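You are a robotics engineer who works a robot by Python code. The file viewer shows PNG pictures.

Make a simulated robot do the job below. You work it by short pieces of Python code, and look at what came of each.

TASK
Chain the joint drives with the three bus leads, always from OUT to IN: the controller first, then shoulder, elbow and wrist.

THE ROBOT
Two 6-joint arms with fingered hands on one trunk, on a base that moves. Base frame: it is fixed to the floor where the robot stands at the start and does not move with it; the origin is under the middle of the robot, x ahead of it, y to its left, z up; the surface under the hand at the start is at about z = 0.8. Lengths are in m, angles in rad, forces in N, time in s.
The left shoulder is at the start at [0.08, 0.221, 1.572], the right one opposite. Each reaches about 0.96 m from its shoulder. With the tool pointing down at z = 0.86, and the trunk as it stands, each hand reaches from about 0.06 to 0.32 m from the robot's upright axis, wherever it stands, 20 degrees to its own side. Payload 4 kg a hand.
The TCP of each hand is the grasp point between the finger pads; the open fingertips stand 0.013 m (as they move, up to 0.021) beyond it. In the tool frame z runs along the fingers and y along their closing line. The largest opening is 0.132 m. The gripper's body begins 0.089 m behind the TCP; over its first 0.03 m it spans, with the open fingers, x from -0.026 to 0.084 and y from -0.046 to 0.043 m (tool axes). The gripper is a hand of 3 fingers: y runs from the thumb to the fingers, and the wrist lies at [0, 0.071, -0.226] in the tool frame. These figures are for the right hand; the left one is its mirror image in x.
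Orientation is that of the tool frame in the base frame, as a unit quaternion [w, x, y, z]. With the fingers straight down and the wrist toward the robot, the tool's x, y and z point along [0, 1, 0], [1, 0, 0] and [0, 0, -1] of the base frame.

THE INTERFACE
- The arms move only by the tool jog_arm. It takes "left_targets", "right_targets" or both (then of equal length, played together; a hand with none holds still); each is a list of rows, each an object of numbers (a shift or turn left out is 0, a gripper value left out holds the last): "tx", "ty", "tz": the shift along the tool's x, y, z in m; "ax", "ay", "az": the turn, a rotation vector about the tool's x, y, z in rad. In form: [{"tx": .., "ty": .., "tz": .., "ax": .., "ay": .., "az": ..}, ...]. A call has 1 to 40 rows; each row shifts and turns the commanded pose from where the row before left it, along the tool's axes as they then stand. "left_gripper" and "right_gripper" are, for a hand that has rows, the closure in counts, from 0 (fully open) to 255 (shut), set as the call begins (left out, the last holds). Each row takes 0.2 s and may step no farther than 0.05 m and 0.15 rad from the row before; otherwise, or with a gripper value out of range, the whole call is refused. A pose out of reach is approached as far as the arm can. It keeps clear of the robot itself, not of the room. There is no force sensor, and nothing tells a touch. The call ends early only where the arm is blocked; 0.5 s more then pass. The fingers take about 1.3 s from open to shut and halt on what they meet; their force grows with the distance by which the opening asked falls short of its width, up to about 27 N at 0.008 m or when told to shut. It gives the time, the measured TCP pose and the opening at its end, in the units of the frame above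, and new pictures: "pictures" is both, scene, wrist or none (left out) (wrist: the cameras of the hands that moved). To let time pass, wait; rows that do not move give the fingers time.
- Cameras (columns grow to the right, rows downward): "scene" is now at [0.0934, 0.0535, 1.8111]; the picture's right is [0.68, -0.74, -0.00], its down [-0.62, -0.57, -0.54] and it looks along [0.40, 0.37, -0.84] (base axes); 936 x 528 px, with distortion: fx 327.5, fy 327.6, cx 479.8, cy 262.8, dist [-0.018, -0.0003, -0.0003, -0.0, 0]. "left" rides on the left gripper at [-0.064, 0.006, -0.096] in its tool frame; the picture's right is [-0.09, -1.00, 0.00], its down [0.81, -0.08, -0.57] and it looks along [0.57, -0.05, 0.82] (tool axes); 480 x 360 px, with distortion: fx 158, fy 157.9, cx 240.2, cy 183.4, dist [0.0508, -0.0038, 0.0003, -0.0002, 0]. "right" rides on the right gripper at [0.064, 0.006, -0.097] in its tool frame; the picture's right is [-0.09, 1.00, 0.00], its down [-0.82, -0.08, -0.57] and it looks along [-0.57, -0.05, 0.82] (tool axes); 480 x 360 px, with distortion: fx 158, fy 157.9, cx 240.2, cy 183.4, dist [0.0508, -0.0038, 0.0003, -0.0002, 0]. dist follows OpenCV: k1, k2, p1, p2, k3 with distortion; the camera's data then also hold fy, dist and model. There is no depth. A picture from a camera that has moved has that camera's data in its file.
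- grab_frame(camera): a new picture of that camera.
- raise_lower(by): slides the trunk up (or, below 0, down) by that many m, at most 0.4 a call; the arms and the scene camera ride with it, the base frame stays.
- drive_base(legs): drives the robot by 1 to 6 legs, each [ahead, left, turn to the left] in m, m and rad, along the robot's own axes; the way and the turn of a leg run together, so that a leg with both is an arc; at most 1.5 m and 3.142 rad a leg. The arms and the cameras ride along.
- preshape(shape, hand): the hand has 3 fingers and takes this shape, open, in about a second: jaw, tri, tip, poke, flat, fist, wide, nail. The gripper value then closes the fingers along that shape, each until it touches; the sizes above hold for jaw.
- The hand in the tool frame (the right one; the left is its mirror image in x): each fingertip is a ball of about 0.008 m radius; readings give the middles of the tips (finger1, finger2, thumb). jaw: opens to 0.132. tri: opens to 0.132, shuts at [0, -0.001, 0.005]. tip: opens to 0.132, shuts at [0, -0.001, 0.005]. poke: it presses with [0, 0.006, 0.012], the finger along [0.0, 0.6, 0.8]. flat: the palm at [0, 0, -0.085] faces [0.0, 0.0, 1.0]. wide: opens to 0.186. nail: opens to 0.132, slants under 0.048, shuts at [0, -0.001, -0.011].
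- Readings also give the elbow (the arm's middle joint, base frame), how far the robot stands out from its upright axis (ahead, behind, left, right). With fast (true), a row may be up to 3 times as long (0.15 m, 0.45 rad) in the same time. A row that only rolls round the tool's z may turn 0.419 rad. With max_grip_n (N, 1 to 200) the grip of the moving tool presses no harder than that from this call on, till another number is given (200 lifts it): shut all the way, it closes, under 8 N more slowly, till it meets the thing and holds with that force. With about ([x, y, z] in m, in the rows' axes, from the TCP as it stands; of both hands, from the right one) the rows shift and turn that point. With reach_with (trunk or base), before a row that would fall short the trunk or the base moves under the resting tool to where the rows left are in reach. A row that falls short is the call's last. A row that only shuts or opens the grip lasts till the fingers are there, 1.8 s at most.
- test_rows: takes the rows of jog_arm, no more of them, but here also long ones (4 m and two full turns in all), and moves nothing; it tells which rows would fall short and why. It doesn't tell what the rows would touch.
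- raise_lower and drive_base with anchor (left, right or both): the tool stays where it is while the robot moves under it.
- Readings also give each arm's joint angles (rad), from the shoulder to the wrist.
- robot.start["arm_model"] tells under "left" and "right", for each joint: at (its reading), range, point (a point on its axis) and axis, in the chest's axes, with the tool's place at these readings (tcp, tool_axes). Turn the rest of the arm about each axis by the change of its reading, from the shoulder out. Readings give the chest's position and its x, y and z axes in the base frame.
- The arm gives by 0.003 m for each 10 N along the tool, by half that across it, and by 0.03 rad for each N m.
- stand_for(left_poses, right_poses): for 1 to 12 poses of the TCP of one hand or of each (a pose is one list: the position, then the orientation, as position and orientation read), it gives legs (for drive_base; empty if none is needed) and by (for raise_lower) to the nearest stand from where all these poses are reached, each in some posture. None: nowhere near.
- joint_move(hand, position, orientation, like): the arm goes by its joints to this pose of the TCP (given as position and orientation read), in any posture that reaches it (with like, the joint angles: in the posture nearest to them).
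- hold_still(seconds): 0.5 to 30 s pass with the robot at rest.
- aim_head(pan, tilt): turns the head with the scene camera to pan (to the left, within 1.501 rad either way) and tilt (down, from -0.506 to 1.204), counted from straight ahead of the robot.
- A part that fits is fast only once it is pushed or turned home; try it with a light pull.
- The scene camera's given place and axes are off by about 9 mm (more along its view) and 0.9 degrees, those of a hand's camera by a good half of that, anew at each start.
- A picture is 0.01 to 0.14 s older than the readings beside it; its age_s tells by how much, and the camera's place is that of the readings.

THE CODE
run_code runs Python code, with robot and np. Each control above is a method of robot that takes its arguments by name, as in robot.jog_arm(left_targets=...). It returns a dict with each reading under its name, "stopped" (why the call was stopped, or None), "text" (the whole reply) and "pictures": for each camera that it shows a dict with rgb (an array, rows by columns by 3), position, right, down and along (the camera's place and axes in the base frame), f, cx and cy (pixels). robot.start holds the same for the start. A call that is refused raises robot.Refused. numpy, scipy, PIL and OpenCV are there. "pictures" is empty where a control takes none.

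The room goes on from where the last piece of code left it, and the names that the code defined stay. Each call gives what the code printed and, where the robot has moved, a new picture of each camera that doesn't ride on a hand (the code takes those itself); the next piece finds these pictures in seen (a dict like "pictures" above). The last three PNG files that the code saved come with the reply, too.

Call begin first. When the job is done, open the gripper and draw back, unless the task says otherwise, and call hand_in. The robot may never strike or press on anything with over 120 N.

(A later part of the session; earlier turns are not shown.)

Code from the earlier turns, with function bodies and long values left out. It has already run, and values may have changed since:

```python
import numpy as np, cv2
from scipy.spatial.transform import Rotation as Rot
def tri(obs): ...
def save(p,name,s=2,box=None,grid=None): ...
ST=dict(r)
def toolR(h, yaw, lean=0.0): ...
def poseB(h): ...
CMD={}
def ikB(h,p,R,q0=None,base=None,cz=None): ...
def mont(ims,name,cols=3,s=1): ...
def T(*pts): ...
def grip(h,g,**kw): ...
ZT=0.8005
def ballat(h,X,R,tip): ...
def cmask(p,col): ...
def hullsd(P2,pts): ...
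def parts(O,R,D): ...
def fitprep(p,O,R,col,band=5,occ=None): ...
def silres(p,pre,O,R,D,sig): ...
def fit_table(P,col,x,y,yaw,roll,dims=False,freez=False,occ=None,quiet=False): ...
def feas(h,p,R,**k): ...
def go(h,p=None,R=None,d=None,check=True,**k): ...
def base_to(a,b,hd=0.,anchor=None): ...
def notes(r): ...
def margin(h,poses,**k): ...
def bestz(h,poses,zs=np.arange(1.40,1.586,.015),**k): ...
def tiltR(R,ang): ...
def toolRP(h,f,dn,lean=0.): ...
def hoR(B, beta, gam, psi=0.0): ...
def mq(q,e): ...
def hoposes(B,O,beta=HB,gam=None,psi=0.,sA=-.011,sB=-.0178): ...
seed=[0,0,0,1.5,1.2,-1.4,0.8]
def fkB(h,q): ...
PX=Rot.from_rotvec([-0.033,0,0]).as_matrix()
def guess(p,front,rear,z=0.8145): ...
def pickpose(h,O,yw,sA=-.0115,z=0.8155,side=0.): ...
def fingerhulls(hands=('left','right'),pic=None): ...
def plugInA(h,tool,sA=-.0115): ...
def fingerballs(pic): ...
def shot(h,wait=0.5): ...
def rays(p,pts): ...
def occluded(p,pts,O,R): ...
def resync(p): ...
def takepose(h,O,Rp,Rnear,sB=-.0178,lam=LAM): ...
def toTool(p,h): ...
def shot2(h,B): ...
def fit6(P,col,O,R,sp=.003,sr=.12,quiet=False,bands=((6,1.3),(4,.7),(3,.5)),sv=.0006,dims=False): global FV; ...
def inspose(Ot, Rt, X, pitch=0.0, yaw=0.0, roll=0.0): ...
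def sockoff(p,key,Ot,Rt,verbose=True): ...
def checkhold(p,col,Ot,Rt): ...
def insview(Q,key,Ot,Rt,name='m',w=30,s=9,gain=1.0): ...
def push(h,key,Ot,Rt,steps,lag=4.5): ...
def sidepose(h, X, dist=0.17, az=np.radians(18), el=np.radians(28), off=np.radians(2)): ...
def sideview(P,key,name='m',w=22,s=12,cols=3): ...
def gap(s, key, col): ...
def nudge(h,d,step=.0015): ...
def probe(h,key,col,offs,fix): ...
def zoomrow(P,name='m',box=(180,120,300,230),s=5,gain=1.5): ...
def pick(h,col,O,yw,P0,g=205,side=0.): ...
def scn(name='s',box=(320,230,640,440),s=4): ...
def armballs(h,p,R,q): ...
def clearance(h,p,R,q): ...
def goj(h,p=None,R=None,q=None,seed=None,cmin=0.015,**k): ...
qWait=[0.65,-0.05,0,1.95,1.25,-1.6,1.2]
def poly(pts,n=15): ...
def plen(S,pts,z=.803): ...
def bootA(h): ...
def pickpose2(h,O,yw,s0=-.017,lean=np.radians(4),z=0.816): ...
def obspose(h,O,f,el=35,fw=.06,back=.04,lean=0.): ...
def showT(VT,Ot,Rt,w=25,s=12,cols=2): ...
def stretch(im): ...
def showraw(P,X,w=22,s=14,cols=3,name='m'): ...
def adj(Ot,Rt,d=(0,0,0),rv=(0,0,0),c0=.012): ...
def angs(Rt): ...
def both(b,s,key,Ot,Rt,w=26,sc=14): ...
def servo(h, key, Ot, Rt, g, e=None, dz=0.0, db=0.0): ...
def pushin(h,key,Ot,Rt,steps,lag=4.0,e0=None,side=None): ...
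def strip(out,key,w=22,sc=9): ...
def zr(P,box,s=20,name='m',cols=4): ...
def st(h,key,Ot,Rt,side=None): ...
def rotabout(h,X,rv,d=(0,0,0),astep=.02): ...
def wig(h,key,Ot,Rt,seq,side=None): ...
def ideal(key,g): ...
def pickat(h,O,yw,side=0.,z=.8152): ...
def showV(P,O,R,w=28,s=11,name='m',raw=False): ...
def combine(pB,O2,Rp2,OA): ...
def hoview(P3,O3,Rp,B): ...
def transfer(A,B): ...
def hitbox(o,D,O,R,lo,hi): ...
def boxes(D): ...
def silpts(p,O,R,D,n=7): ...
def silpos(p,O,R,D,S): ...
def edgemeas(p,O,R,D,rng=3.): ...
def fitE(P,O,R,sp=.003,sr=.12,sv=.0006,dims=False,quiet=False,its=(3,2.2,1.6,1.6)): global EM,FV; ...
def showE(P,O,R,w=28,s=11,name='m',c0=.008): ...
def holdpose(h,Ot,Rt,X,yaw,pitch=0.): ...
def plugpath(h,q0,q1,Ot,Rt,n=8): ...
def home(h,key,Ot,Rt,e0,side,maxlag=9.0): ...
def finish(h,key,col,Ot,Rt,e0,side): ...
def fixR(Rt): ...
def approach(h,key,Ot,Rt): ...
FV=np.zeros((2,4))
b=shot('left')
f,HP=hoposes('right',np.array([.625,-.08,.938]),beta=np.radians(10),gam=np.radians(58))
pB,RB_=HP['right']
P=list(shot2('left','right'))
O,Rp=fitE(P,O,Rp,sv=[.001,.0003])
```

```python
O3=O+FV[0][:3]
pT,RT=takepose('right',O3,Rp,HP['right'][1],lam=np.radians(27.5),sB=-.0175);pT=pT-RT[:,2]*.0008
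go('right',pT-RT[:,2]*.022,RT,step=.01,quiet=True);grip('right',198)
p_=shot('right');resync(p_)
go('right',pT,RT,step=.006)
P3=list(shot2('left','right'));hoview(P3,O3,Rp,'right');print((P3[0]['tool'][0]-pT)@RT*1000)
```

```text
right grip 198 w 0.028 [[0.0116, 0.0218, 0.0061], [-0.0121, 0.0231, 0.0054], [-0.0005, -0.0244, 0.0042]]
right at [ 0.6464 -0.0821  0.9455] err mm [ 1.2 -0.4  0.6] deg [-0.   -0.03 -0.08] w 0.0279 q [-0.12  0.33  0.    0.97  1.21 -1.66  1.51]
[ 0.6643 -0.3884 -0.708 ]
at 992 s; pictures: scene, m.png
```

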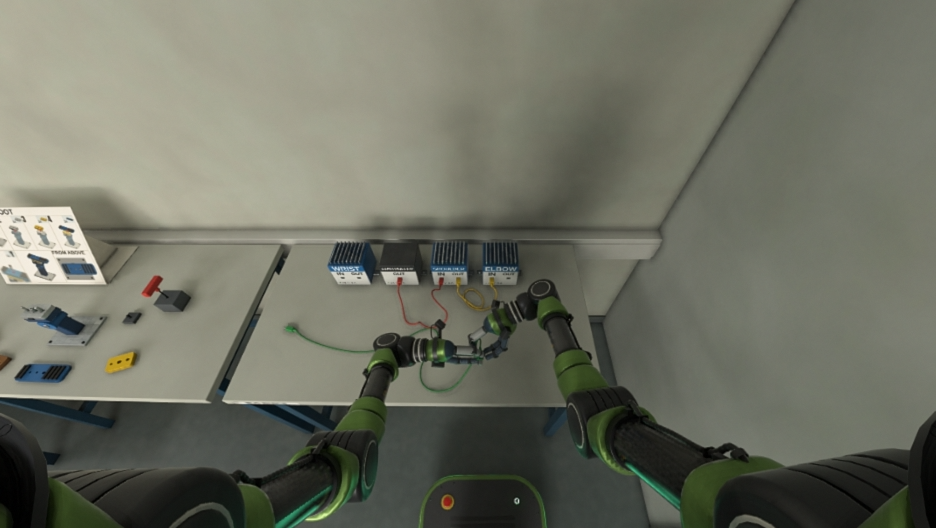

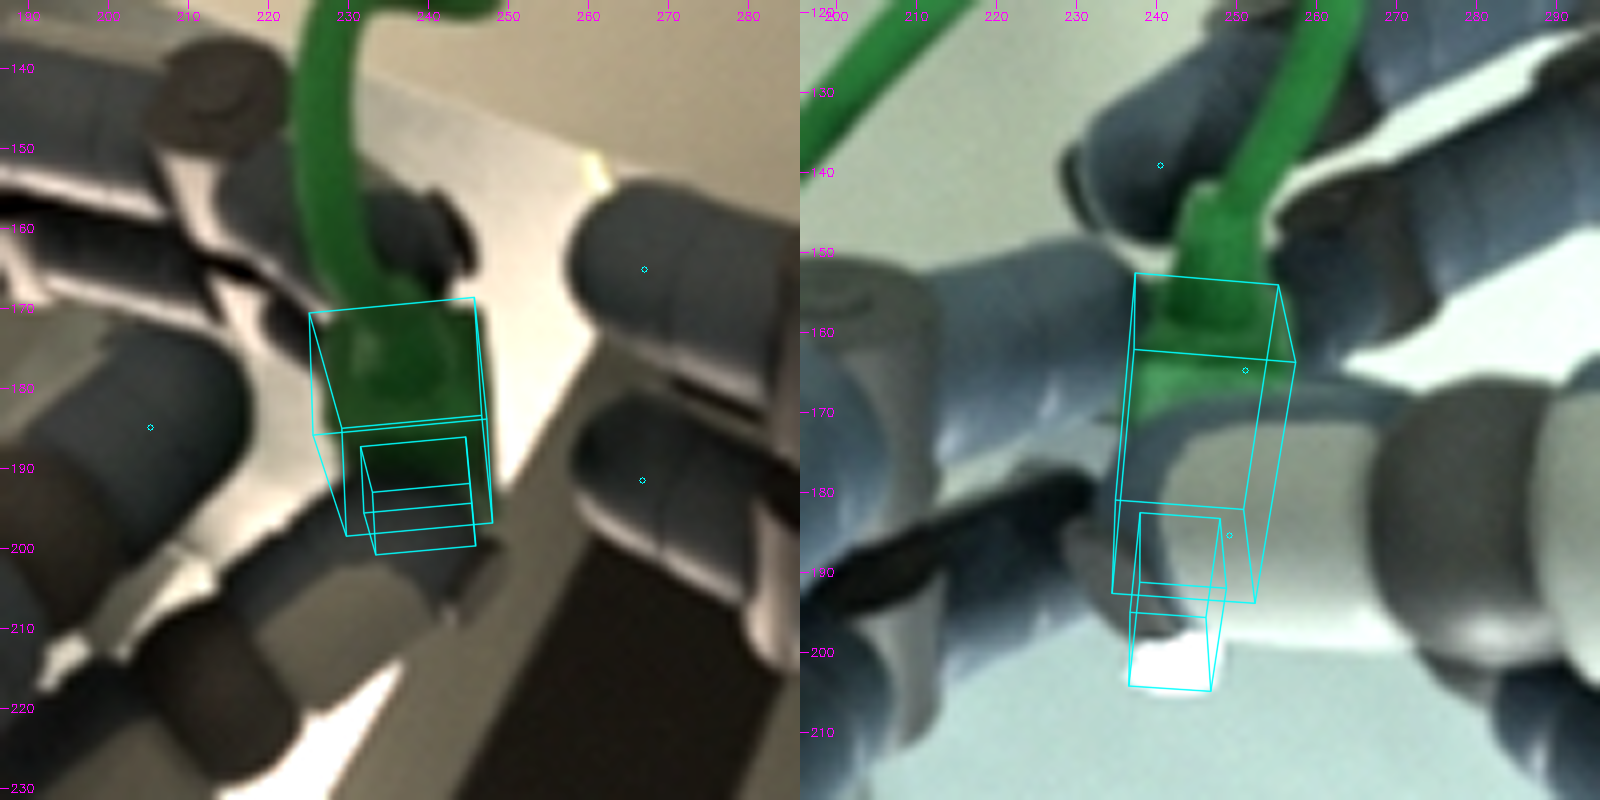

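```python
def inB(pB,O3,Rp):
    t,R=pB['tool'];Ot=R.T@(O3-t);Rt=fixR(R.T@Rp);f=Rt[:,0];print(Ot,angs(Rt),'axis z at x=0: %.4f'%(Ot[2]-Ot[0]*f[2]/f[0]));return Ot,Rt
Ot,Rt=inB(P3[0],O3,Rp)
zax=Ot[2]-Ot[0]*Rt[2,0]/Rt[0,0]
nudge('right',RT[:,2]*(zax-.0047)-RT[:,0]*.0003)
b=shot('right');Ot,Rt=inB(b,O3,Rp)
P4=transfer('left','right')
go('left',d=Rp[:,0]*.05);P5=list(shot2('left','right'))
VT=[toTool(P4[0],'right'),toTool(P4[1],'right'),toTool(P5[1],'right')]
O_,R_=adj(Ot,Rt,(2,-1.5,0),(0,1.5,6));print(O_,angs(R_))
O1,R1=fitE(VT,O_,R_,sv=[.0001,.0012,.0012],sr=.07,sp=.002);print(O1,angs(R1))
showE(VT,O1,R1,c0=.004);showraw(VT,O1-R1[:,0]*.004,w=28,s=11,name='raw')
```

```text
[-0.0162 -0.0003  0.0143] lean 27.5 yaw -0.9 roll -1.8 axis z at x=0: 0.0058
[-0.0152 -0.0002  0.0127] lean 27.5 yaw -1.0 roll -1.9 axis z at x=0: 0.0048
right grip 215 w 0.0187 [[0.0123, 0.018, 0.0039], [-0.0121, 0.0182, 0.0063], [0.0004, -0.0201, 0.0048]]
right grip 255 w 0.0107 [[0.0123, 0.0137, 0.0052], [-0.0121, 0.0133, 0.0061], [-0.0002, -0.0136, 0.0026]]
left grip 190 w 0.0339 [[-0.012, 0.0235, 0.0049], [0.0114, 0.025, 0.0046], [0.0001, -0.0258, 0.0042]]
left at [ 0.633  -0.0466  0.9568] err mm [-1.9  1.9 -1.9] deg [ 0.08 -0.06  0.17] w 0.0339 q [ 0.11  0.13  0.    0.98  1.64 -1.75  0.95]
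left at [ 0.5832 -0.046   0.9477] err mm [-2.4  1.3 -3.1] deg [0.1  0.03 0.12] w 0.0339 q [ 0.13 -0.    0.    1.11  1.63 -1.77  0.94]
[-0.017   0.0001  0.0133] lean 25.6 yaw -7.5 roll -4.6
fitE d [-0.9 -0.9 -1.9] rot [  4.4 -13.   -7.9] sd [0.8 1.6 0.5] [1.3 0.7 2.8] views [[0.0, 0.0, 0.0, -0.0], [0.8, 0.1, 0.2, 0.3], [-0.9, 0.2, -1.0, -0.2]] n [3, 41, 31] rms 0.91 
[-0.0157  0.0028  0.0136] lean 38.7 yaw 1.7 roll 3.3
at 1001 s; pictures: scene, m.png, raw.png
```

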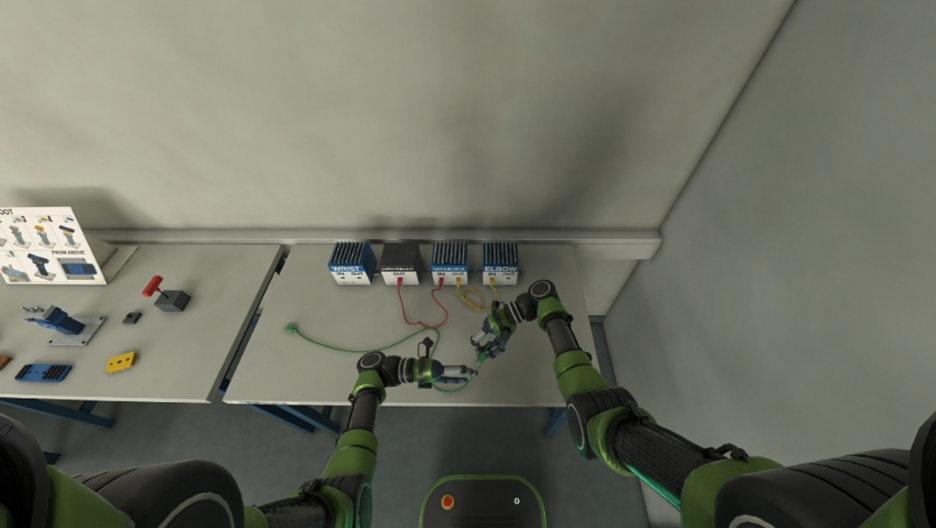

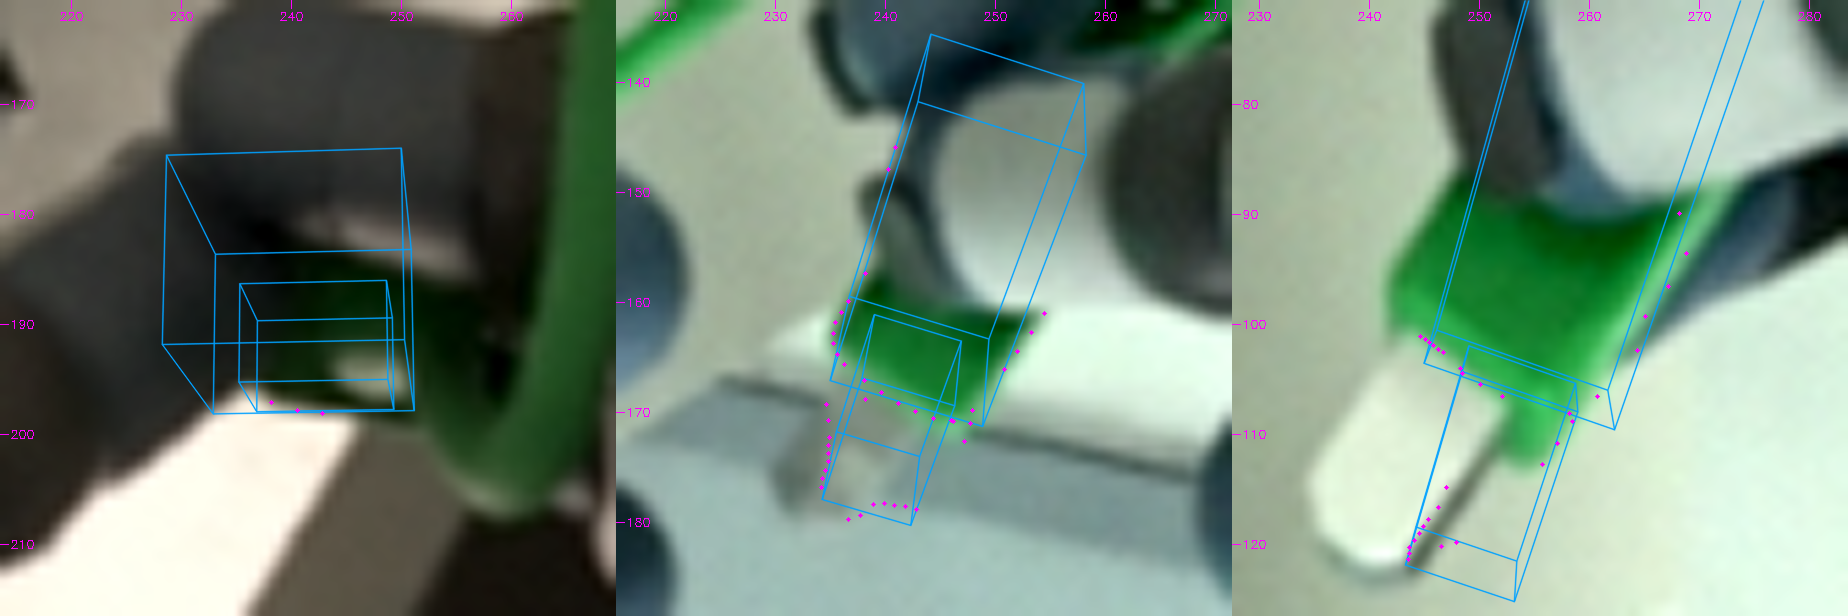

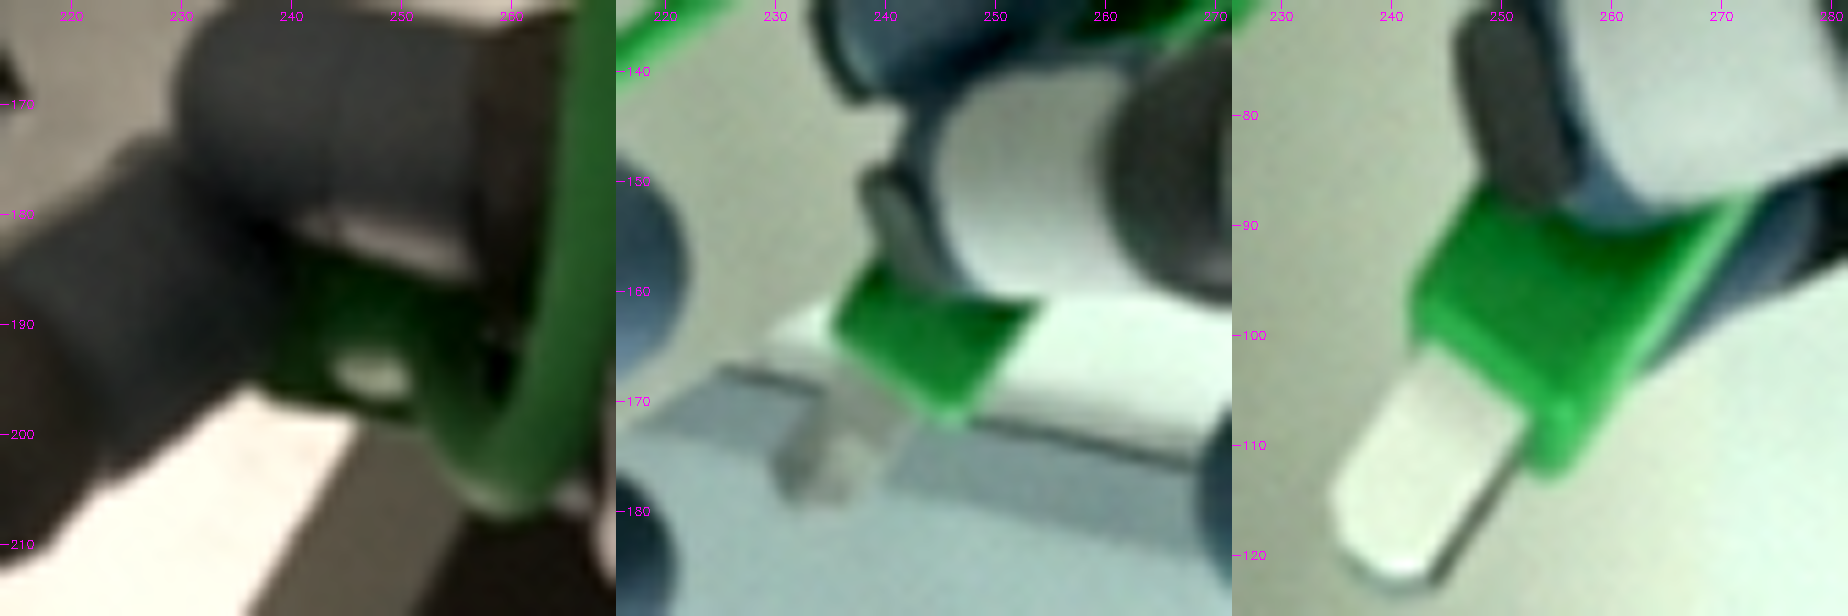

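```python
print(ST['right_fingertips'],ST['right_grip_width'])
mont([cv2.resize(p['rgb'],None,fx=2,fy=2) for p in P5],'l',cols=2)
showraw([P5[0],P4[1],P5[1]],P5[0]['tool'][0],w=45,s=7,name='raw')
```

```text
[[0.0119, 0.0013, 0.001], [-0.0116, 0.0125, 0.0068], [-0.0001, -0.0044, 0.0007]] 0.0066
at 1001 s; pictures: l.png, raw.png
```

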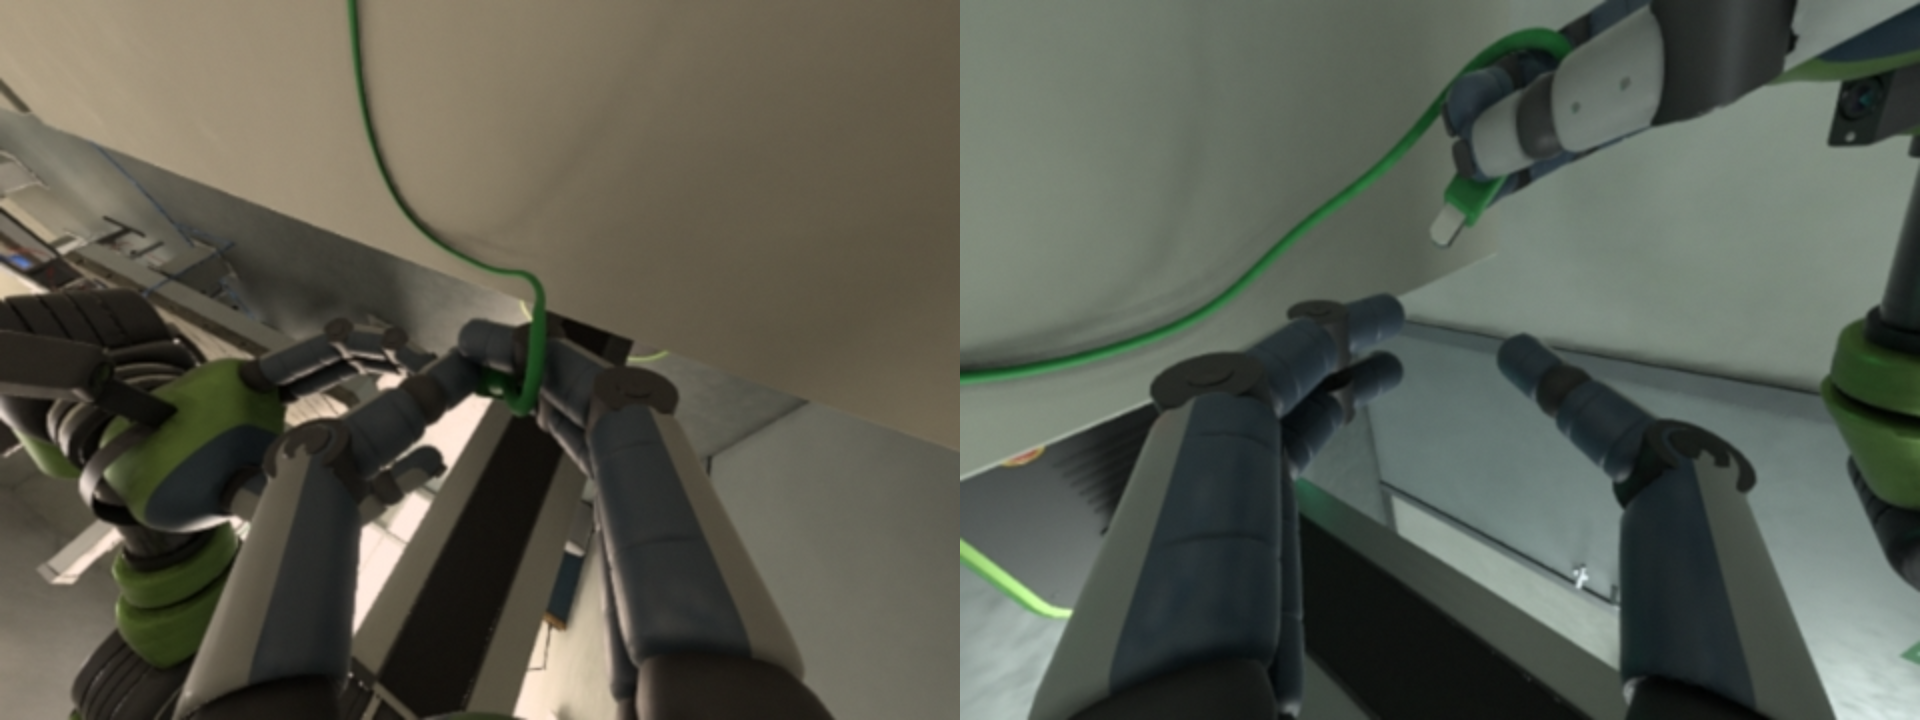

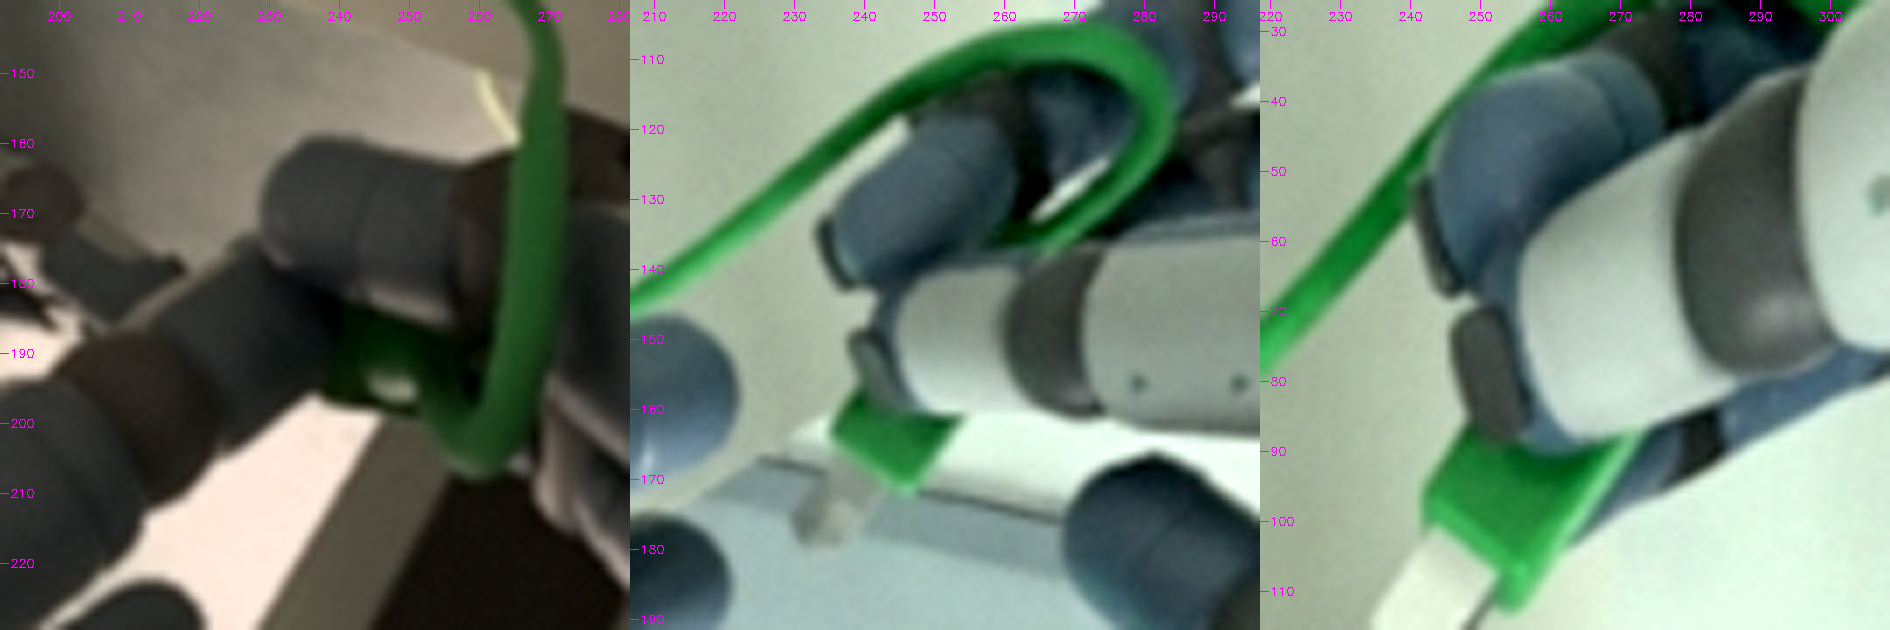

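```python
A_=tri([(VT[1],233.5,177.3),(VT[2],240.0,117.5)]);B_=tri([(VT[1],240.0,166.0),(VT[2],248.5,103.0)]);print(A_,B_)
best=None
for le in(45,52,58):
  for ya in(-35,-25,-15):
    for ro in(-15,0,15):
        f=np.array([-np.cos(np.radians(le))*np.cos(np.radians(ya)),np.cos(np.radians(le))*np.sin(np.radians(ya)),np.sin(np.radians(le))])
        w=np.cross([0,0,1.],f);w/=np.linalg.norm(w);R0=np.array([f,w,np.cross(f,w)]).T@Rot.from_rotvec([np.radians(ro),0,0]).as_matrix()
        O0=np.array([-.0005,.004,.003])+f*.017
        try: O_,R_=fit6(VT[1:],'g',O0,R0,sv=[.0007,.0007],sp=.004,sr=.2,quiet=True,bands=((6,1.3),(3,.6)))
        except Exception as e: continue
        print(le,ya,ro,O_,angs(R_))
        break
    break
O1,R1=fitE(VT[1:],O_,R_,sv=[.0007,.0007],sr=.15,sp=.003);print(O1,angs(R1));showE(VT[1:],O1,R1,c0=.004)
```

```text
(array([-0.0194, -0.0055,  0.0246]), [array([-0.1, -0. ]), array([0.2, 0. ])]) (array([-0.0136,  0.0003,  0.0158]), [array([-0., -0.]), array([0., 0.])])
45 -35 -15 [-0.015   0.0022  0.0153] lean 55.1 yaw -11.8 roll 1.4
52 -35 -15 [-0.015   0.0021  0.0153] lean 55.3 yaw -11.5 roll 1.6
58 -35 -15 [-0.0148  0.0012  0.015 ] lean 57.4 yaw -9.0 roll 2.5
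fitE d [0.8 0.1 0.4] rot [-4.9 -1.1  3.6] sd [0.7 1.7 0.5] [0.9 0.6 2.3] views [[-0.1, 0.2, -0.4, -0.3], [0.1, -0.2, 0.5, -0.0]] n [46, 47] rms 0.75 
[-0.0145  0.0004  0.0161] lean 58.4 yaw -15.9 roll -3.2
at 1001 s; pictures: m.png
```

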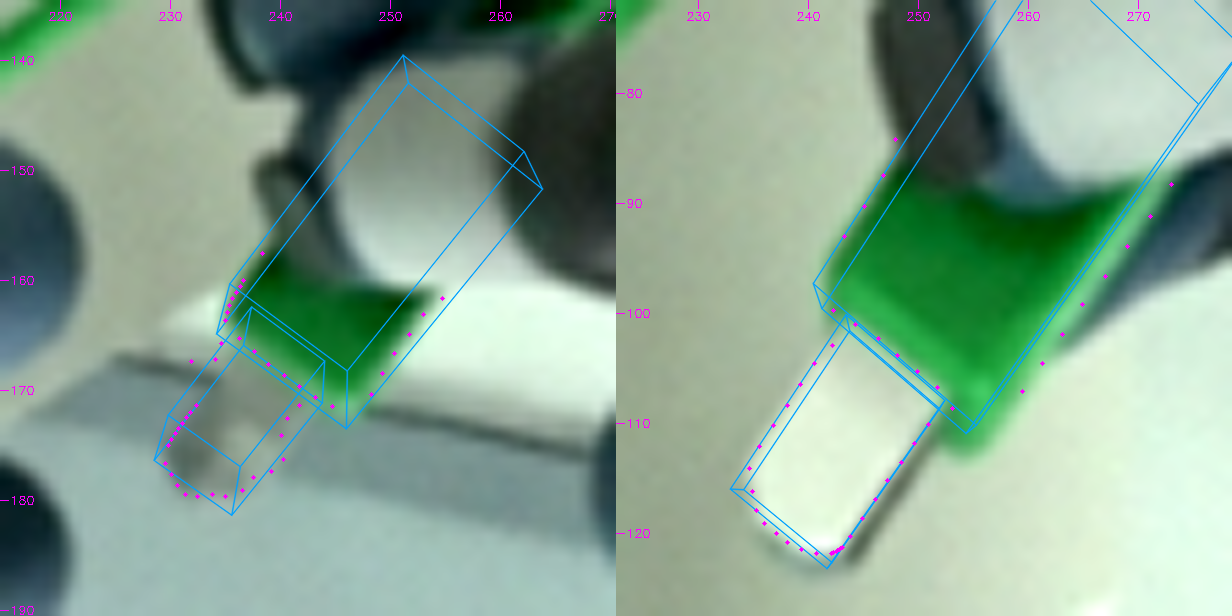

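```python
Ot,Rt=O1,R1
R=CMD['left'][1];go('left',d=-R[:,2]*.04)
goj('left',q=qWait)
def lowest(R,Ot,Rt):
    c=[R@(Ot+Rt@np.array([x,i*w,j*h])) for x,w,h in((.0125,.005,.003),(0,.0078,.0065)) for i in(-1,1) for j in(-1,1)]
    return min(x[2] for x in c),min((R@np.array(t))[2]-.011 for t in ST['right_fingertips'])
for yw in(200,215,230):
    R=toolR('right',np.radians(yw),np.radians(25));lo=lowest(R,Ot,Rt);p=np.array([.66,-.14,ZT+.002-min(lo)]);print(yw,lo,p,feas('right',p,R),feas('right',p+[0,0,.04],R))
```

```text
left at [ 0.5791 -0.011   0.9699] err mm [-3.   2.2 -1.7] deg [-0.02 -0.04  0.15] w 0.0339 q [ 0.23 -0.03  0.    1.21  1.6  -1.86  1.02]
 clearance (arm,boxes,top,wall) [0.04  0.272 0.147 0.442] start [0.039 0.308 0.142 0.505]
left at [0.6927 0.2554 1.1365] err [-5.2  1.  -0.4] [-0.07 -0.01  0.13] w 0.0339 q [ 0.66 -0.07  0.    1.98  1.25 -1.61  1.2 ]
200 (np.float64(-0.018096236867792957), np.float64(-0.016935465101750972)) [ 0.66   -0.14    0.8206] (np.False_, array([-0.2409,  0.671 ,  0.    ,  0.2114,  0.659 , -1.363 ,  1.3134])) (np.False_, array([-0.2389,  0.714 ,  0.    ,  0.2114,  0.6525, -1.4383,  1.3553]))
215 (np.float64(-0.018096236867792957), np.float64(-0.016935465101750972)) [ 0.66   -0.14    0.8206] (np.False_, array([-0.2915,  0.6819,  0.    ,  0.2114,  0.5354, -1.4501,  1.1795])) (np.False_, array([-0.2903,  0.7247,  0.    ,  0.2114,  0.5328, -1.5275,  1.2161]))
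230 (np.float64(-0.018096236867792957), np.float64(-0.016935465101750972)) [ 0.66   -0.14    0.8206] (np.False_, array([-0.3446,  0.6875,  0.    ,  0.2114,  0.4033, -1.521 ,  1.0361])) (np.False_, array([-0.3441,  0.7302,  0.    ,  0.2114,  0.4032, -1.6006,  1.0671]))
at 1006 s; pictures: scene
```

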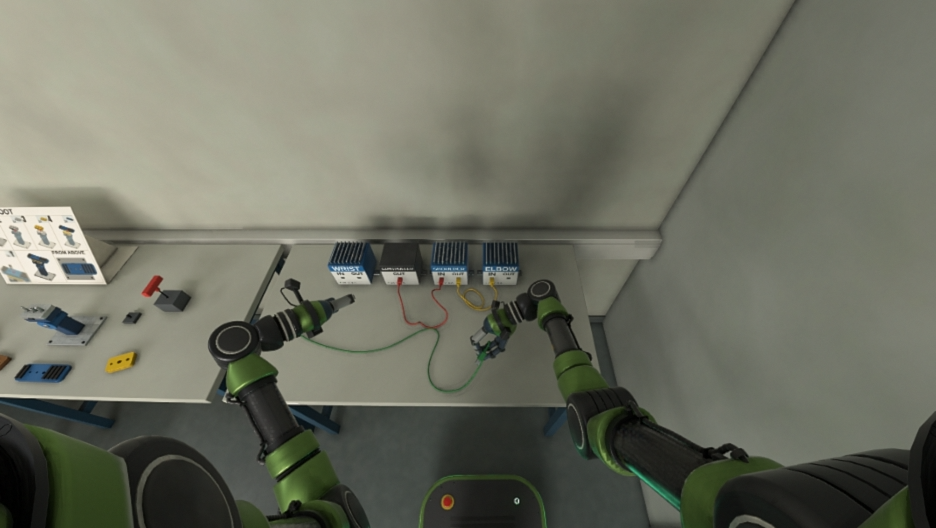

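```python
for base in[(.21,0,0),(.24,0,0),(.27,0,0),(.24,-.08,0),(.27,-.08,0)]:
  for yw in(210,240,270):
    R=toolR('right',np.radians(yw),np.radians(25));p=np.array([.66,-.15,.8206])
    r=[feas('right',p+[0,0,z],R,base=base) for z in(0,.05)];print(base,yw,[(int(x[0]),x[1][[3,5]].round(2).tolist()) for x in r],feas('right',*poseB('right'),base=base)[0])
```

```text
(0.21, 0, 0) 210 [(0, [0.21, -1.5]), (1, [0.67, -1.78])] True
(0.21, 0, 0) 240 [(0, [0.21, -1.6]), (1, [0.65, -1.9])] True
(0.21, 0, 0) 270 [(0, [0.21, -1.62]), (1, [0.82, -1.99])] True
(0.24, 0, 0) 210 [(1, [0.37, -1.57]), (1, [0.88, -1.85])] True
(0.24, 0, 0) 240 [(0, [0.29, -1.64]), (1, [0.86, -1.98])] True
(0.24, 0, 0) 270 [(1, [0.61, -1.81]), (0, [0.92, -2.01])] True
(0.27, 0, 0) 210 [(1, [0.7, -1.69]), (1, [1.03, -1.88])] True
(0.27, 0, 0) 240 [(1, [0.67, -1.8]), (0, [1.0, -2.01])] True
(0.27, 0, 0) 270 [(1, [0.81, -1.88]), (0, [1.01, -2.01])] True
(0.24, -0.08, 0) 210 [(0, [0.21, -1.43]), (1, [0.77, -1.73])] True
(0.24, -0.08, 0) 240 [(0, [0.21, -1.57]), (1, [0.68, -1.87])] True
(0.24, -0.08, 0) 270 [(0, [0.21, -1.62]), (1, [0.77, -1.98])] True
(0.27, -0.08, 0) 210 [(1, [0.55, -1.56]), (1, [0.94, -1.77])] True
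(0.27, -0.08, 0) 240 [(1, [0.33, -1.62]), (1, [0.87, -1.93])] True
(0.27, -0.08, 0) 270 [(1, [0.51, -1.76]), (0, [0.89, -2.01])] True
at 1006 s; pictures: none, as the robot has not moved
```

```python
base_to(.27,0,0,anchor='right')
R=toolR('right',np.radians(212),np.radians(25));p=np.array([.66,-.14,.8206])
goj('right',p+[0,0,.045],R,dq=.06)
b0=shot('right');resync(b0)
go('right',p+[0,0,.010],R,step=.008);b1=shot('right');resync(b1)
go('right',p+[0,0,.001],R,step=.003);b2=shot('right');print(ST['right_fingertips'])
zoomrow([b0,b1,b2],box=(180,110,320,240),s=4)
```

```text
base [ 0.2646 -0.0038 -0.0043]
 clearance (arm,boxes,top,wall) [0.303 0.158 0.055 0.326] start [0.312 0.202 0.132 0.386]
right at [ 0.6606 -0.1414  0.867 ] err [ 0.6 -1.4  1.4] [ 0.12 -0.1  -0.22] w 0.0064 q [-0.17  0.22  0.    1.03  0.52 -1.88  1.34]
right at [ 0.6591 -0.1401  0.8291] err mm [-0.9 -0.1 -1.5] deg [ 0.11  0.01 -0.24] w 0.0064 q [-0.17  0.3   0.    0.8   0.5  -1.74  1.26]
right at [ 0.6595 -0.1399  0.8216] err mm [-0.5  0.1  0. ] deg [0.22 0.21 0.4 ] w 0.0064 q [-0.18  0.33  0.    0.73  0.5  -1.7   1.24]
[[0.0119, 0.0013, 0.001], [-0.0116, 0.0125, 0.0068], [-0.0001, -0.0044, 0.0007]]
at 1015 s; pictures: scene, m.png
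```

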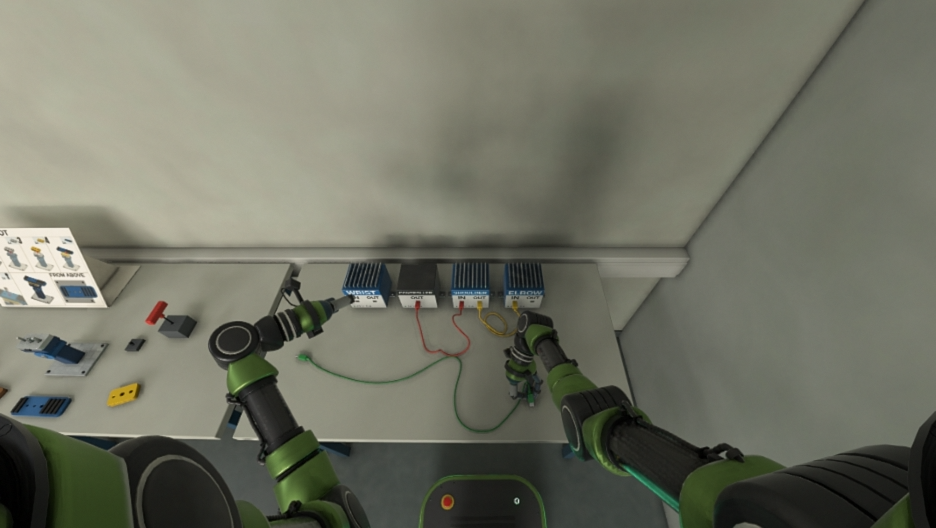

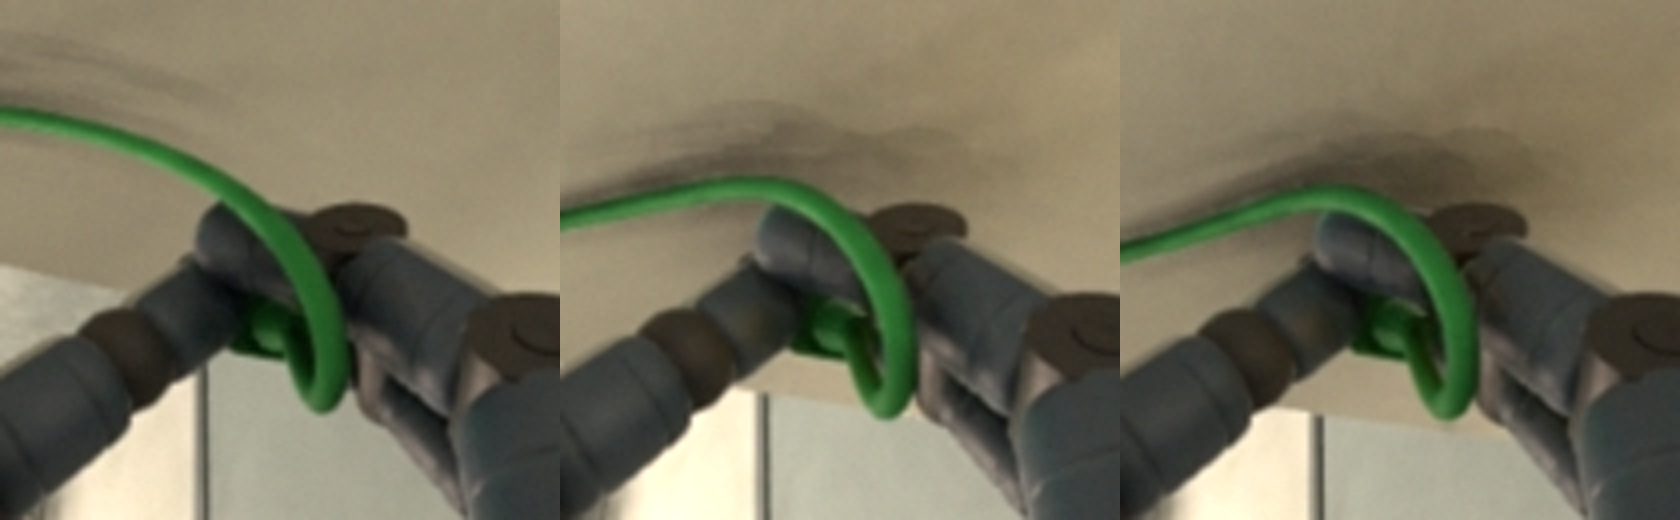

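```python
nudge('right',np.array([0,0,.002]))
grip('right',215);b0=shot('right')
grip('right',185);b1=shot('right')
nudge('right',np.array([0,0,.005]));grip('right',160);b2=shot('right')
zoomrow([b0,b1,b2],box=(160,100,330,250),s=3.5)
```

```text
right grip 215 w 0.0204 [[0.0119, 0.0187, 0.0045], [-0.0121, 0.0191, 0.0044], [-0.0003, -0.0207, 0.0051]]
right grip 185 w 0.0345 [[0.0118, 0.0255, 0.0059], [-0.0122, 0.0254, 0.0054], [-0.0006, -0.0266, 0.0042]]
right grip 160 w 0.0478 [[0.0122, 0.0327, 0.0063], [-0.0116, 0.0321, 0.0057], [-0.0013, -0.0338, 0.0044]]
at 1021 s; pictures: scene, m.png
```

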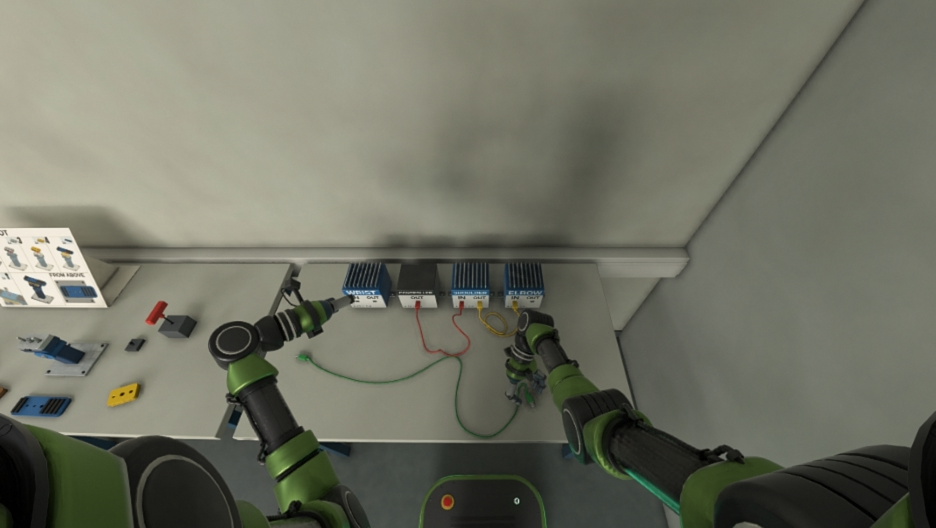

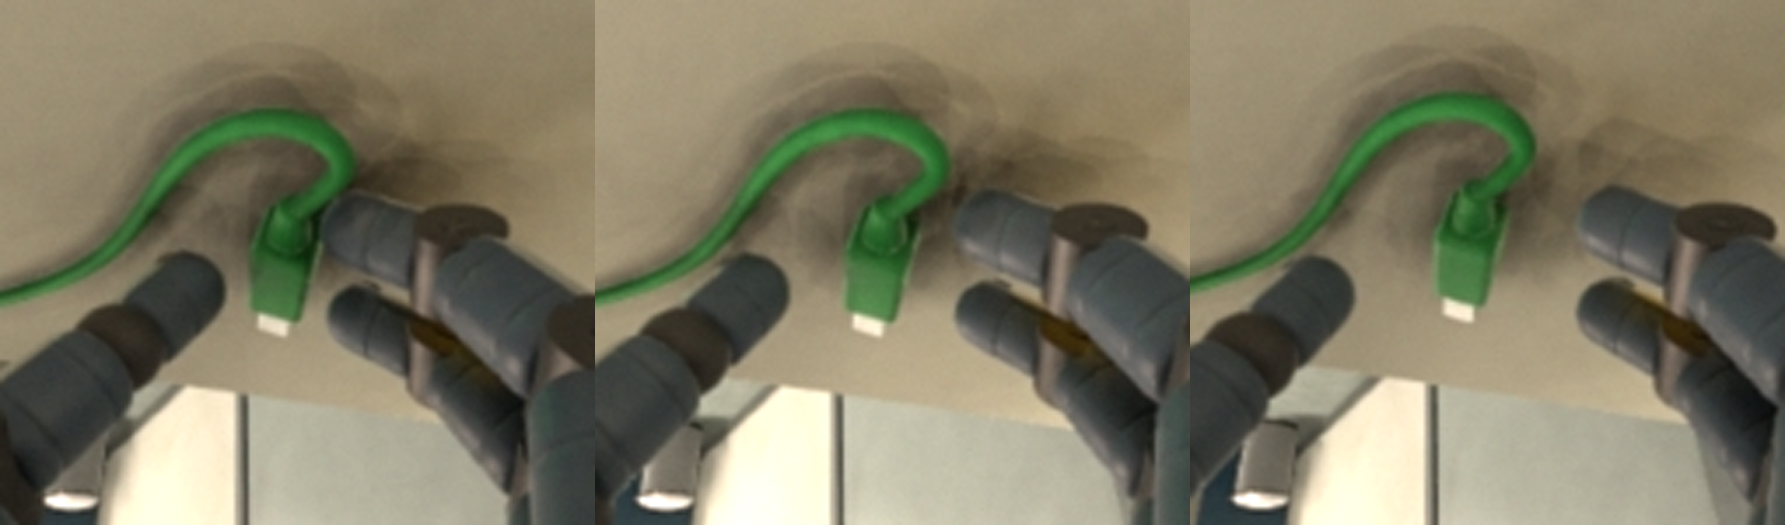

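```python
go('right',d=[0,0,.025],step=.008)
x,y,yw=guess(b2,(160+(1463-1190)/3.5,100+303/3.5),(160+(1473-1190)/3.5,100+238/3.5),z=.8135);print(x,y,yw)
go('right',*pickpose('right',np.array([x,y,.8]),yw,z=.855))
P0=[shot('right')];resync(P0[0]);save(P0[0],'r',s=2)
res=[fit_table(P0+[b2],'g',x,y,yw,ro) for ro in(0,np.pi/2)]
showraw(P0,res[0][0]-res[0][1][:,0]*.012,w=30,s=14,name='raw')
for O,R,_,_ in res:
    O,R=fitE(P0,O,R,sp=[.002,.0015,.0015],sr=[.1,.1,.05],sv=.0001,dims=True)
```

```text
right at [ 0.661  -0.1408  0.8516] err mm [ 1.  -0.8 -2. ] deg [0.24 0.21 0.5 ] w 0.0479 q [-0.17  0.26  0.    0.94  0.51 -1.83  1.3 ]
0.6372058369202845 -0.15484080999912375 -2.743250553145067
right at [ 0.65   -0.1518  0.8552] err mm [ 2.  -1.   0.2] deg [-0.19 -0.1   0.36] w 0.0479 q [-0.04 -0.1   0.    1.46  0.61 -1.61  1.16]
O [ 0.6422 -0.1525  0.807 ] yaw -2.715 roll 0.000 pitch 0.000 rms 0.245 
O [ 0.6431 -0.1511  0.8084] yaw -2.764 roll 1.571 pitch 0.000 rms 0.252 
fitE d [ 0.1 -0.1  0.4] rot [10.  -0.1 -1.2] sd [0.8 0.2 1.4] [3.3 3.3 0.7] views [[-0.0, 0.0, 0.0, -0.0]] n [60] rms 0.70 [25.2, 15.4, 13.7, 13.3, 9.8, 8.3]
fitE d [ 0.   0.6 -0.3] rot [ 0.8 -2.5  0.1] sd [0.8 1.4 0.2] [1.7 0.4 2.6] views [[0.0, -0.0, 0.0, 0.1]] n [63] rms 0.66 [24.4, 15.8, 15.7, 12.7, 11.8, 6.8]
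at 1025 s; pictures: scene, r.png, raw.png
```

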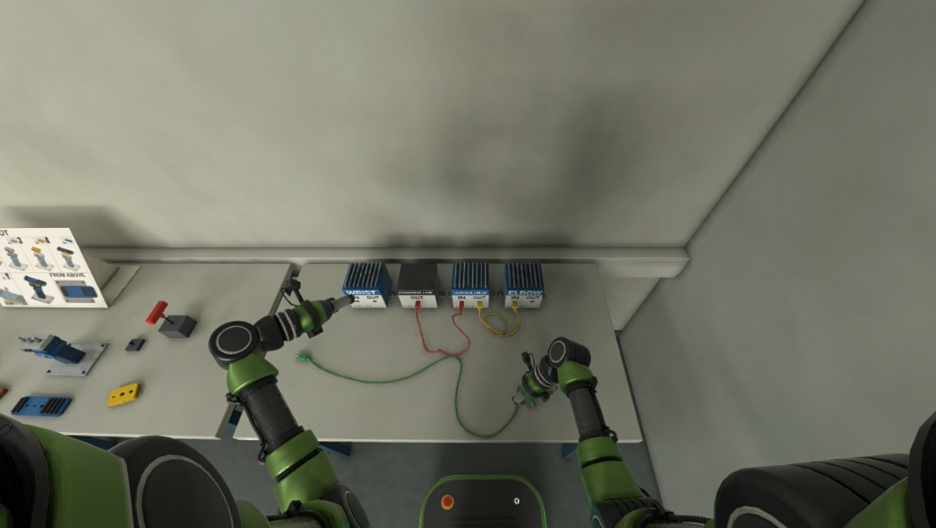

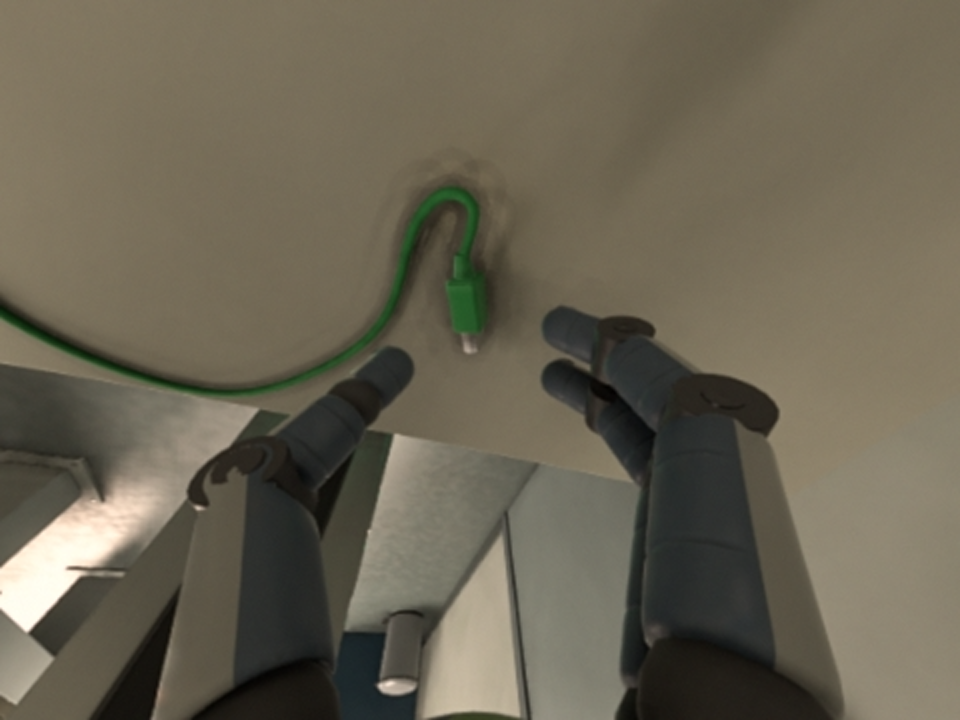

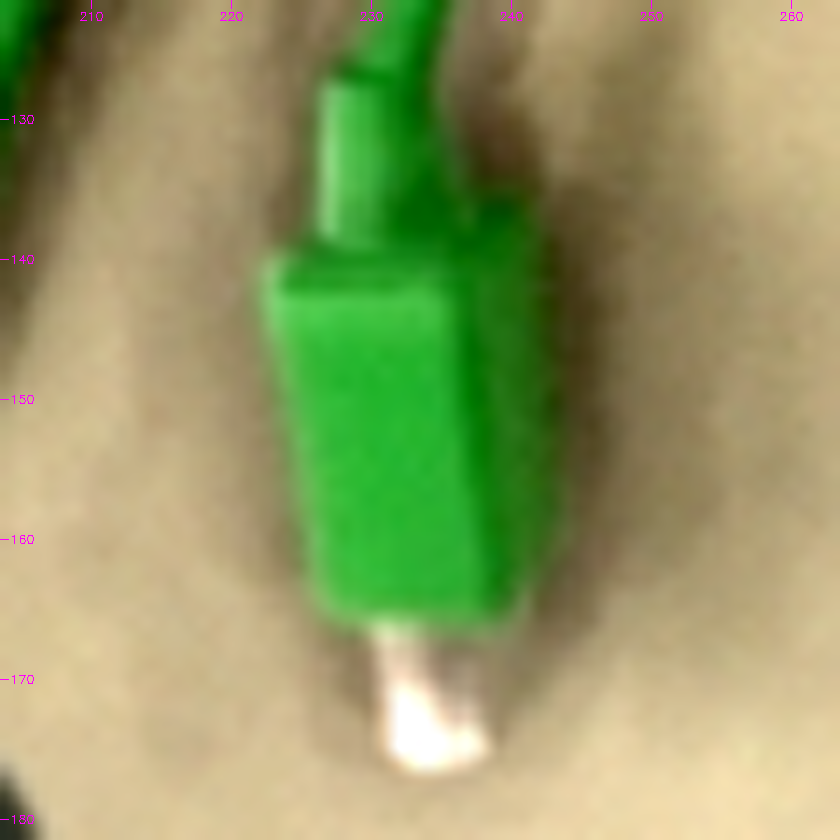

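```python
for ro in(70,110):
    O,R,yw,c=fit_table(P0+[b2],'g',.643,-.151,-2.75,np.radians(ro),freez=True)
    O,R=fitE(P0,O,R,sp=[.002,.0015,.0015],sr=[.15,.05,.05],sv=.0001);print(O,R.round(2))
    if ro==70: Oa,Ra=O,R
    else: Ob,Rb=O,R
go('right',d=[0,0,.05]);goj('right',q=qWait)
Og=np.array([.643,-.151,.808]);ps=[pickpose('left',Og,-2.75),pickpose('left',Og,-2.75,z=.86)];sd2=[-.4,0,0,1.4,.6,-1,2.1]
for a in(.17,.2,.23,.26):
    for b_ in(-.1,-.15):
        z,m=bestz('left',ps,base=(a,b_,0),seed=sd2);print(a,b_,round(z,3),round(m,3),round(margin('left',ps,base=(a,b_,0),seed=sd2),3),ikB('left',*ps[0],q0=sd2,base=(a,b_,0))[0].round(2))
```

```text
O [ 0.6428 -0.1505  0.8054] yaw -2.795 roll 1.362 pitch -0.277 rms 0.279 
fitE d [-0.3  0.8  0.3] rot [-9.  -0.4 -0.4] sd [1.2 1.2 0.3] [2.3 0.8 1.6] views [[-0.0, 0.0, 0.0, 0.2]] n [51] rms 0.76 
[ 0.6428 -0.1503  0.8062] [[-0.91 -0.13 -0.4 ]
 [-0.32 -0.43  0.85]
 [-0.28  0.9   0.35]]
O [ 0.6438 -0.1518  0.8074] yaw -2.724 roll 1.853 pitch -0.149 rms 0.126 
fitE d [-0.3  0.9 -0.3] rot [4.2 2.9 7.5] sd [0.9 1.1 0.4] [2.2 0.7 1.3] views [[0.0, -0.0, 0.0, 0.0]] n [60] rms 0.55 
[ 0.6438 -0.1519  0.81  ] [[-0.91 -0.15 -0.38]
 [-0.41  0.31  0.86]
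 [-0.01  0.94 -0.35]]
right at [ 0.6485 -0.153   0.9051] err mm [ 0.3 -2.   0.1] deg [0.01 0.02 0.03] w 0.0479 q [-0.04 -0.14  0.    1.64  0.62 -1.74  1.24]
 clearance (arm,boxes,top,wall) [0.308 0.187 0.108 0.345] start [0.31  0.232 0.101 0.432]
right at [ 0.7945 -0.3423  1.136 ] err [-0.4 -3.8 -1. ] [0.33 0.24 0.01] w 0.048 q [ 0.66 -0.06  0.    1.96  1.26 -1.61  1.2 ]
0.17 -0.1 1.4 0.502 0.219 [-0.5   0.29  0.    0.85  0.65 -0.7   2.04]
0.17 -0.15 1.4 0.531 0.263 [-0.39  0.21  0.    0.96  0.67 -0.79  1.96]
0.2 -0.1 1.415 0.52 0.272 [-0.53  0.19  0.    0.98  0.61 -0.71  2.12]
0.2 -0.15 1.4 0.565 0.311 [-0.42  0.12  0.    1.08  0.64 -0.79  2.02]
0.23 -0.1 1.445 0.514 0.315 [-0.57  0.11  0.    1.09  0.57 -0.71  2.19]
0.23 -0.15 1.415 0.58 0.351 [-0.45  0.04  0.    1.18  0.62 -0.79  2.07]
0.26 -0.1 1.475 0.502 0.351 [-0.62  0.04  0.    1.18  0.54 -0.71  2.26]
0.26 -0.15 1.445 0.572 0.384 [-0.49 -0.04  0.    1.26  0.6  -0.78  2.12]
at 1029 s; pictures: scene
```

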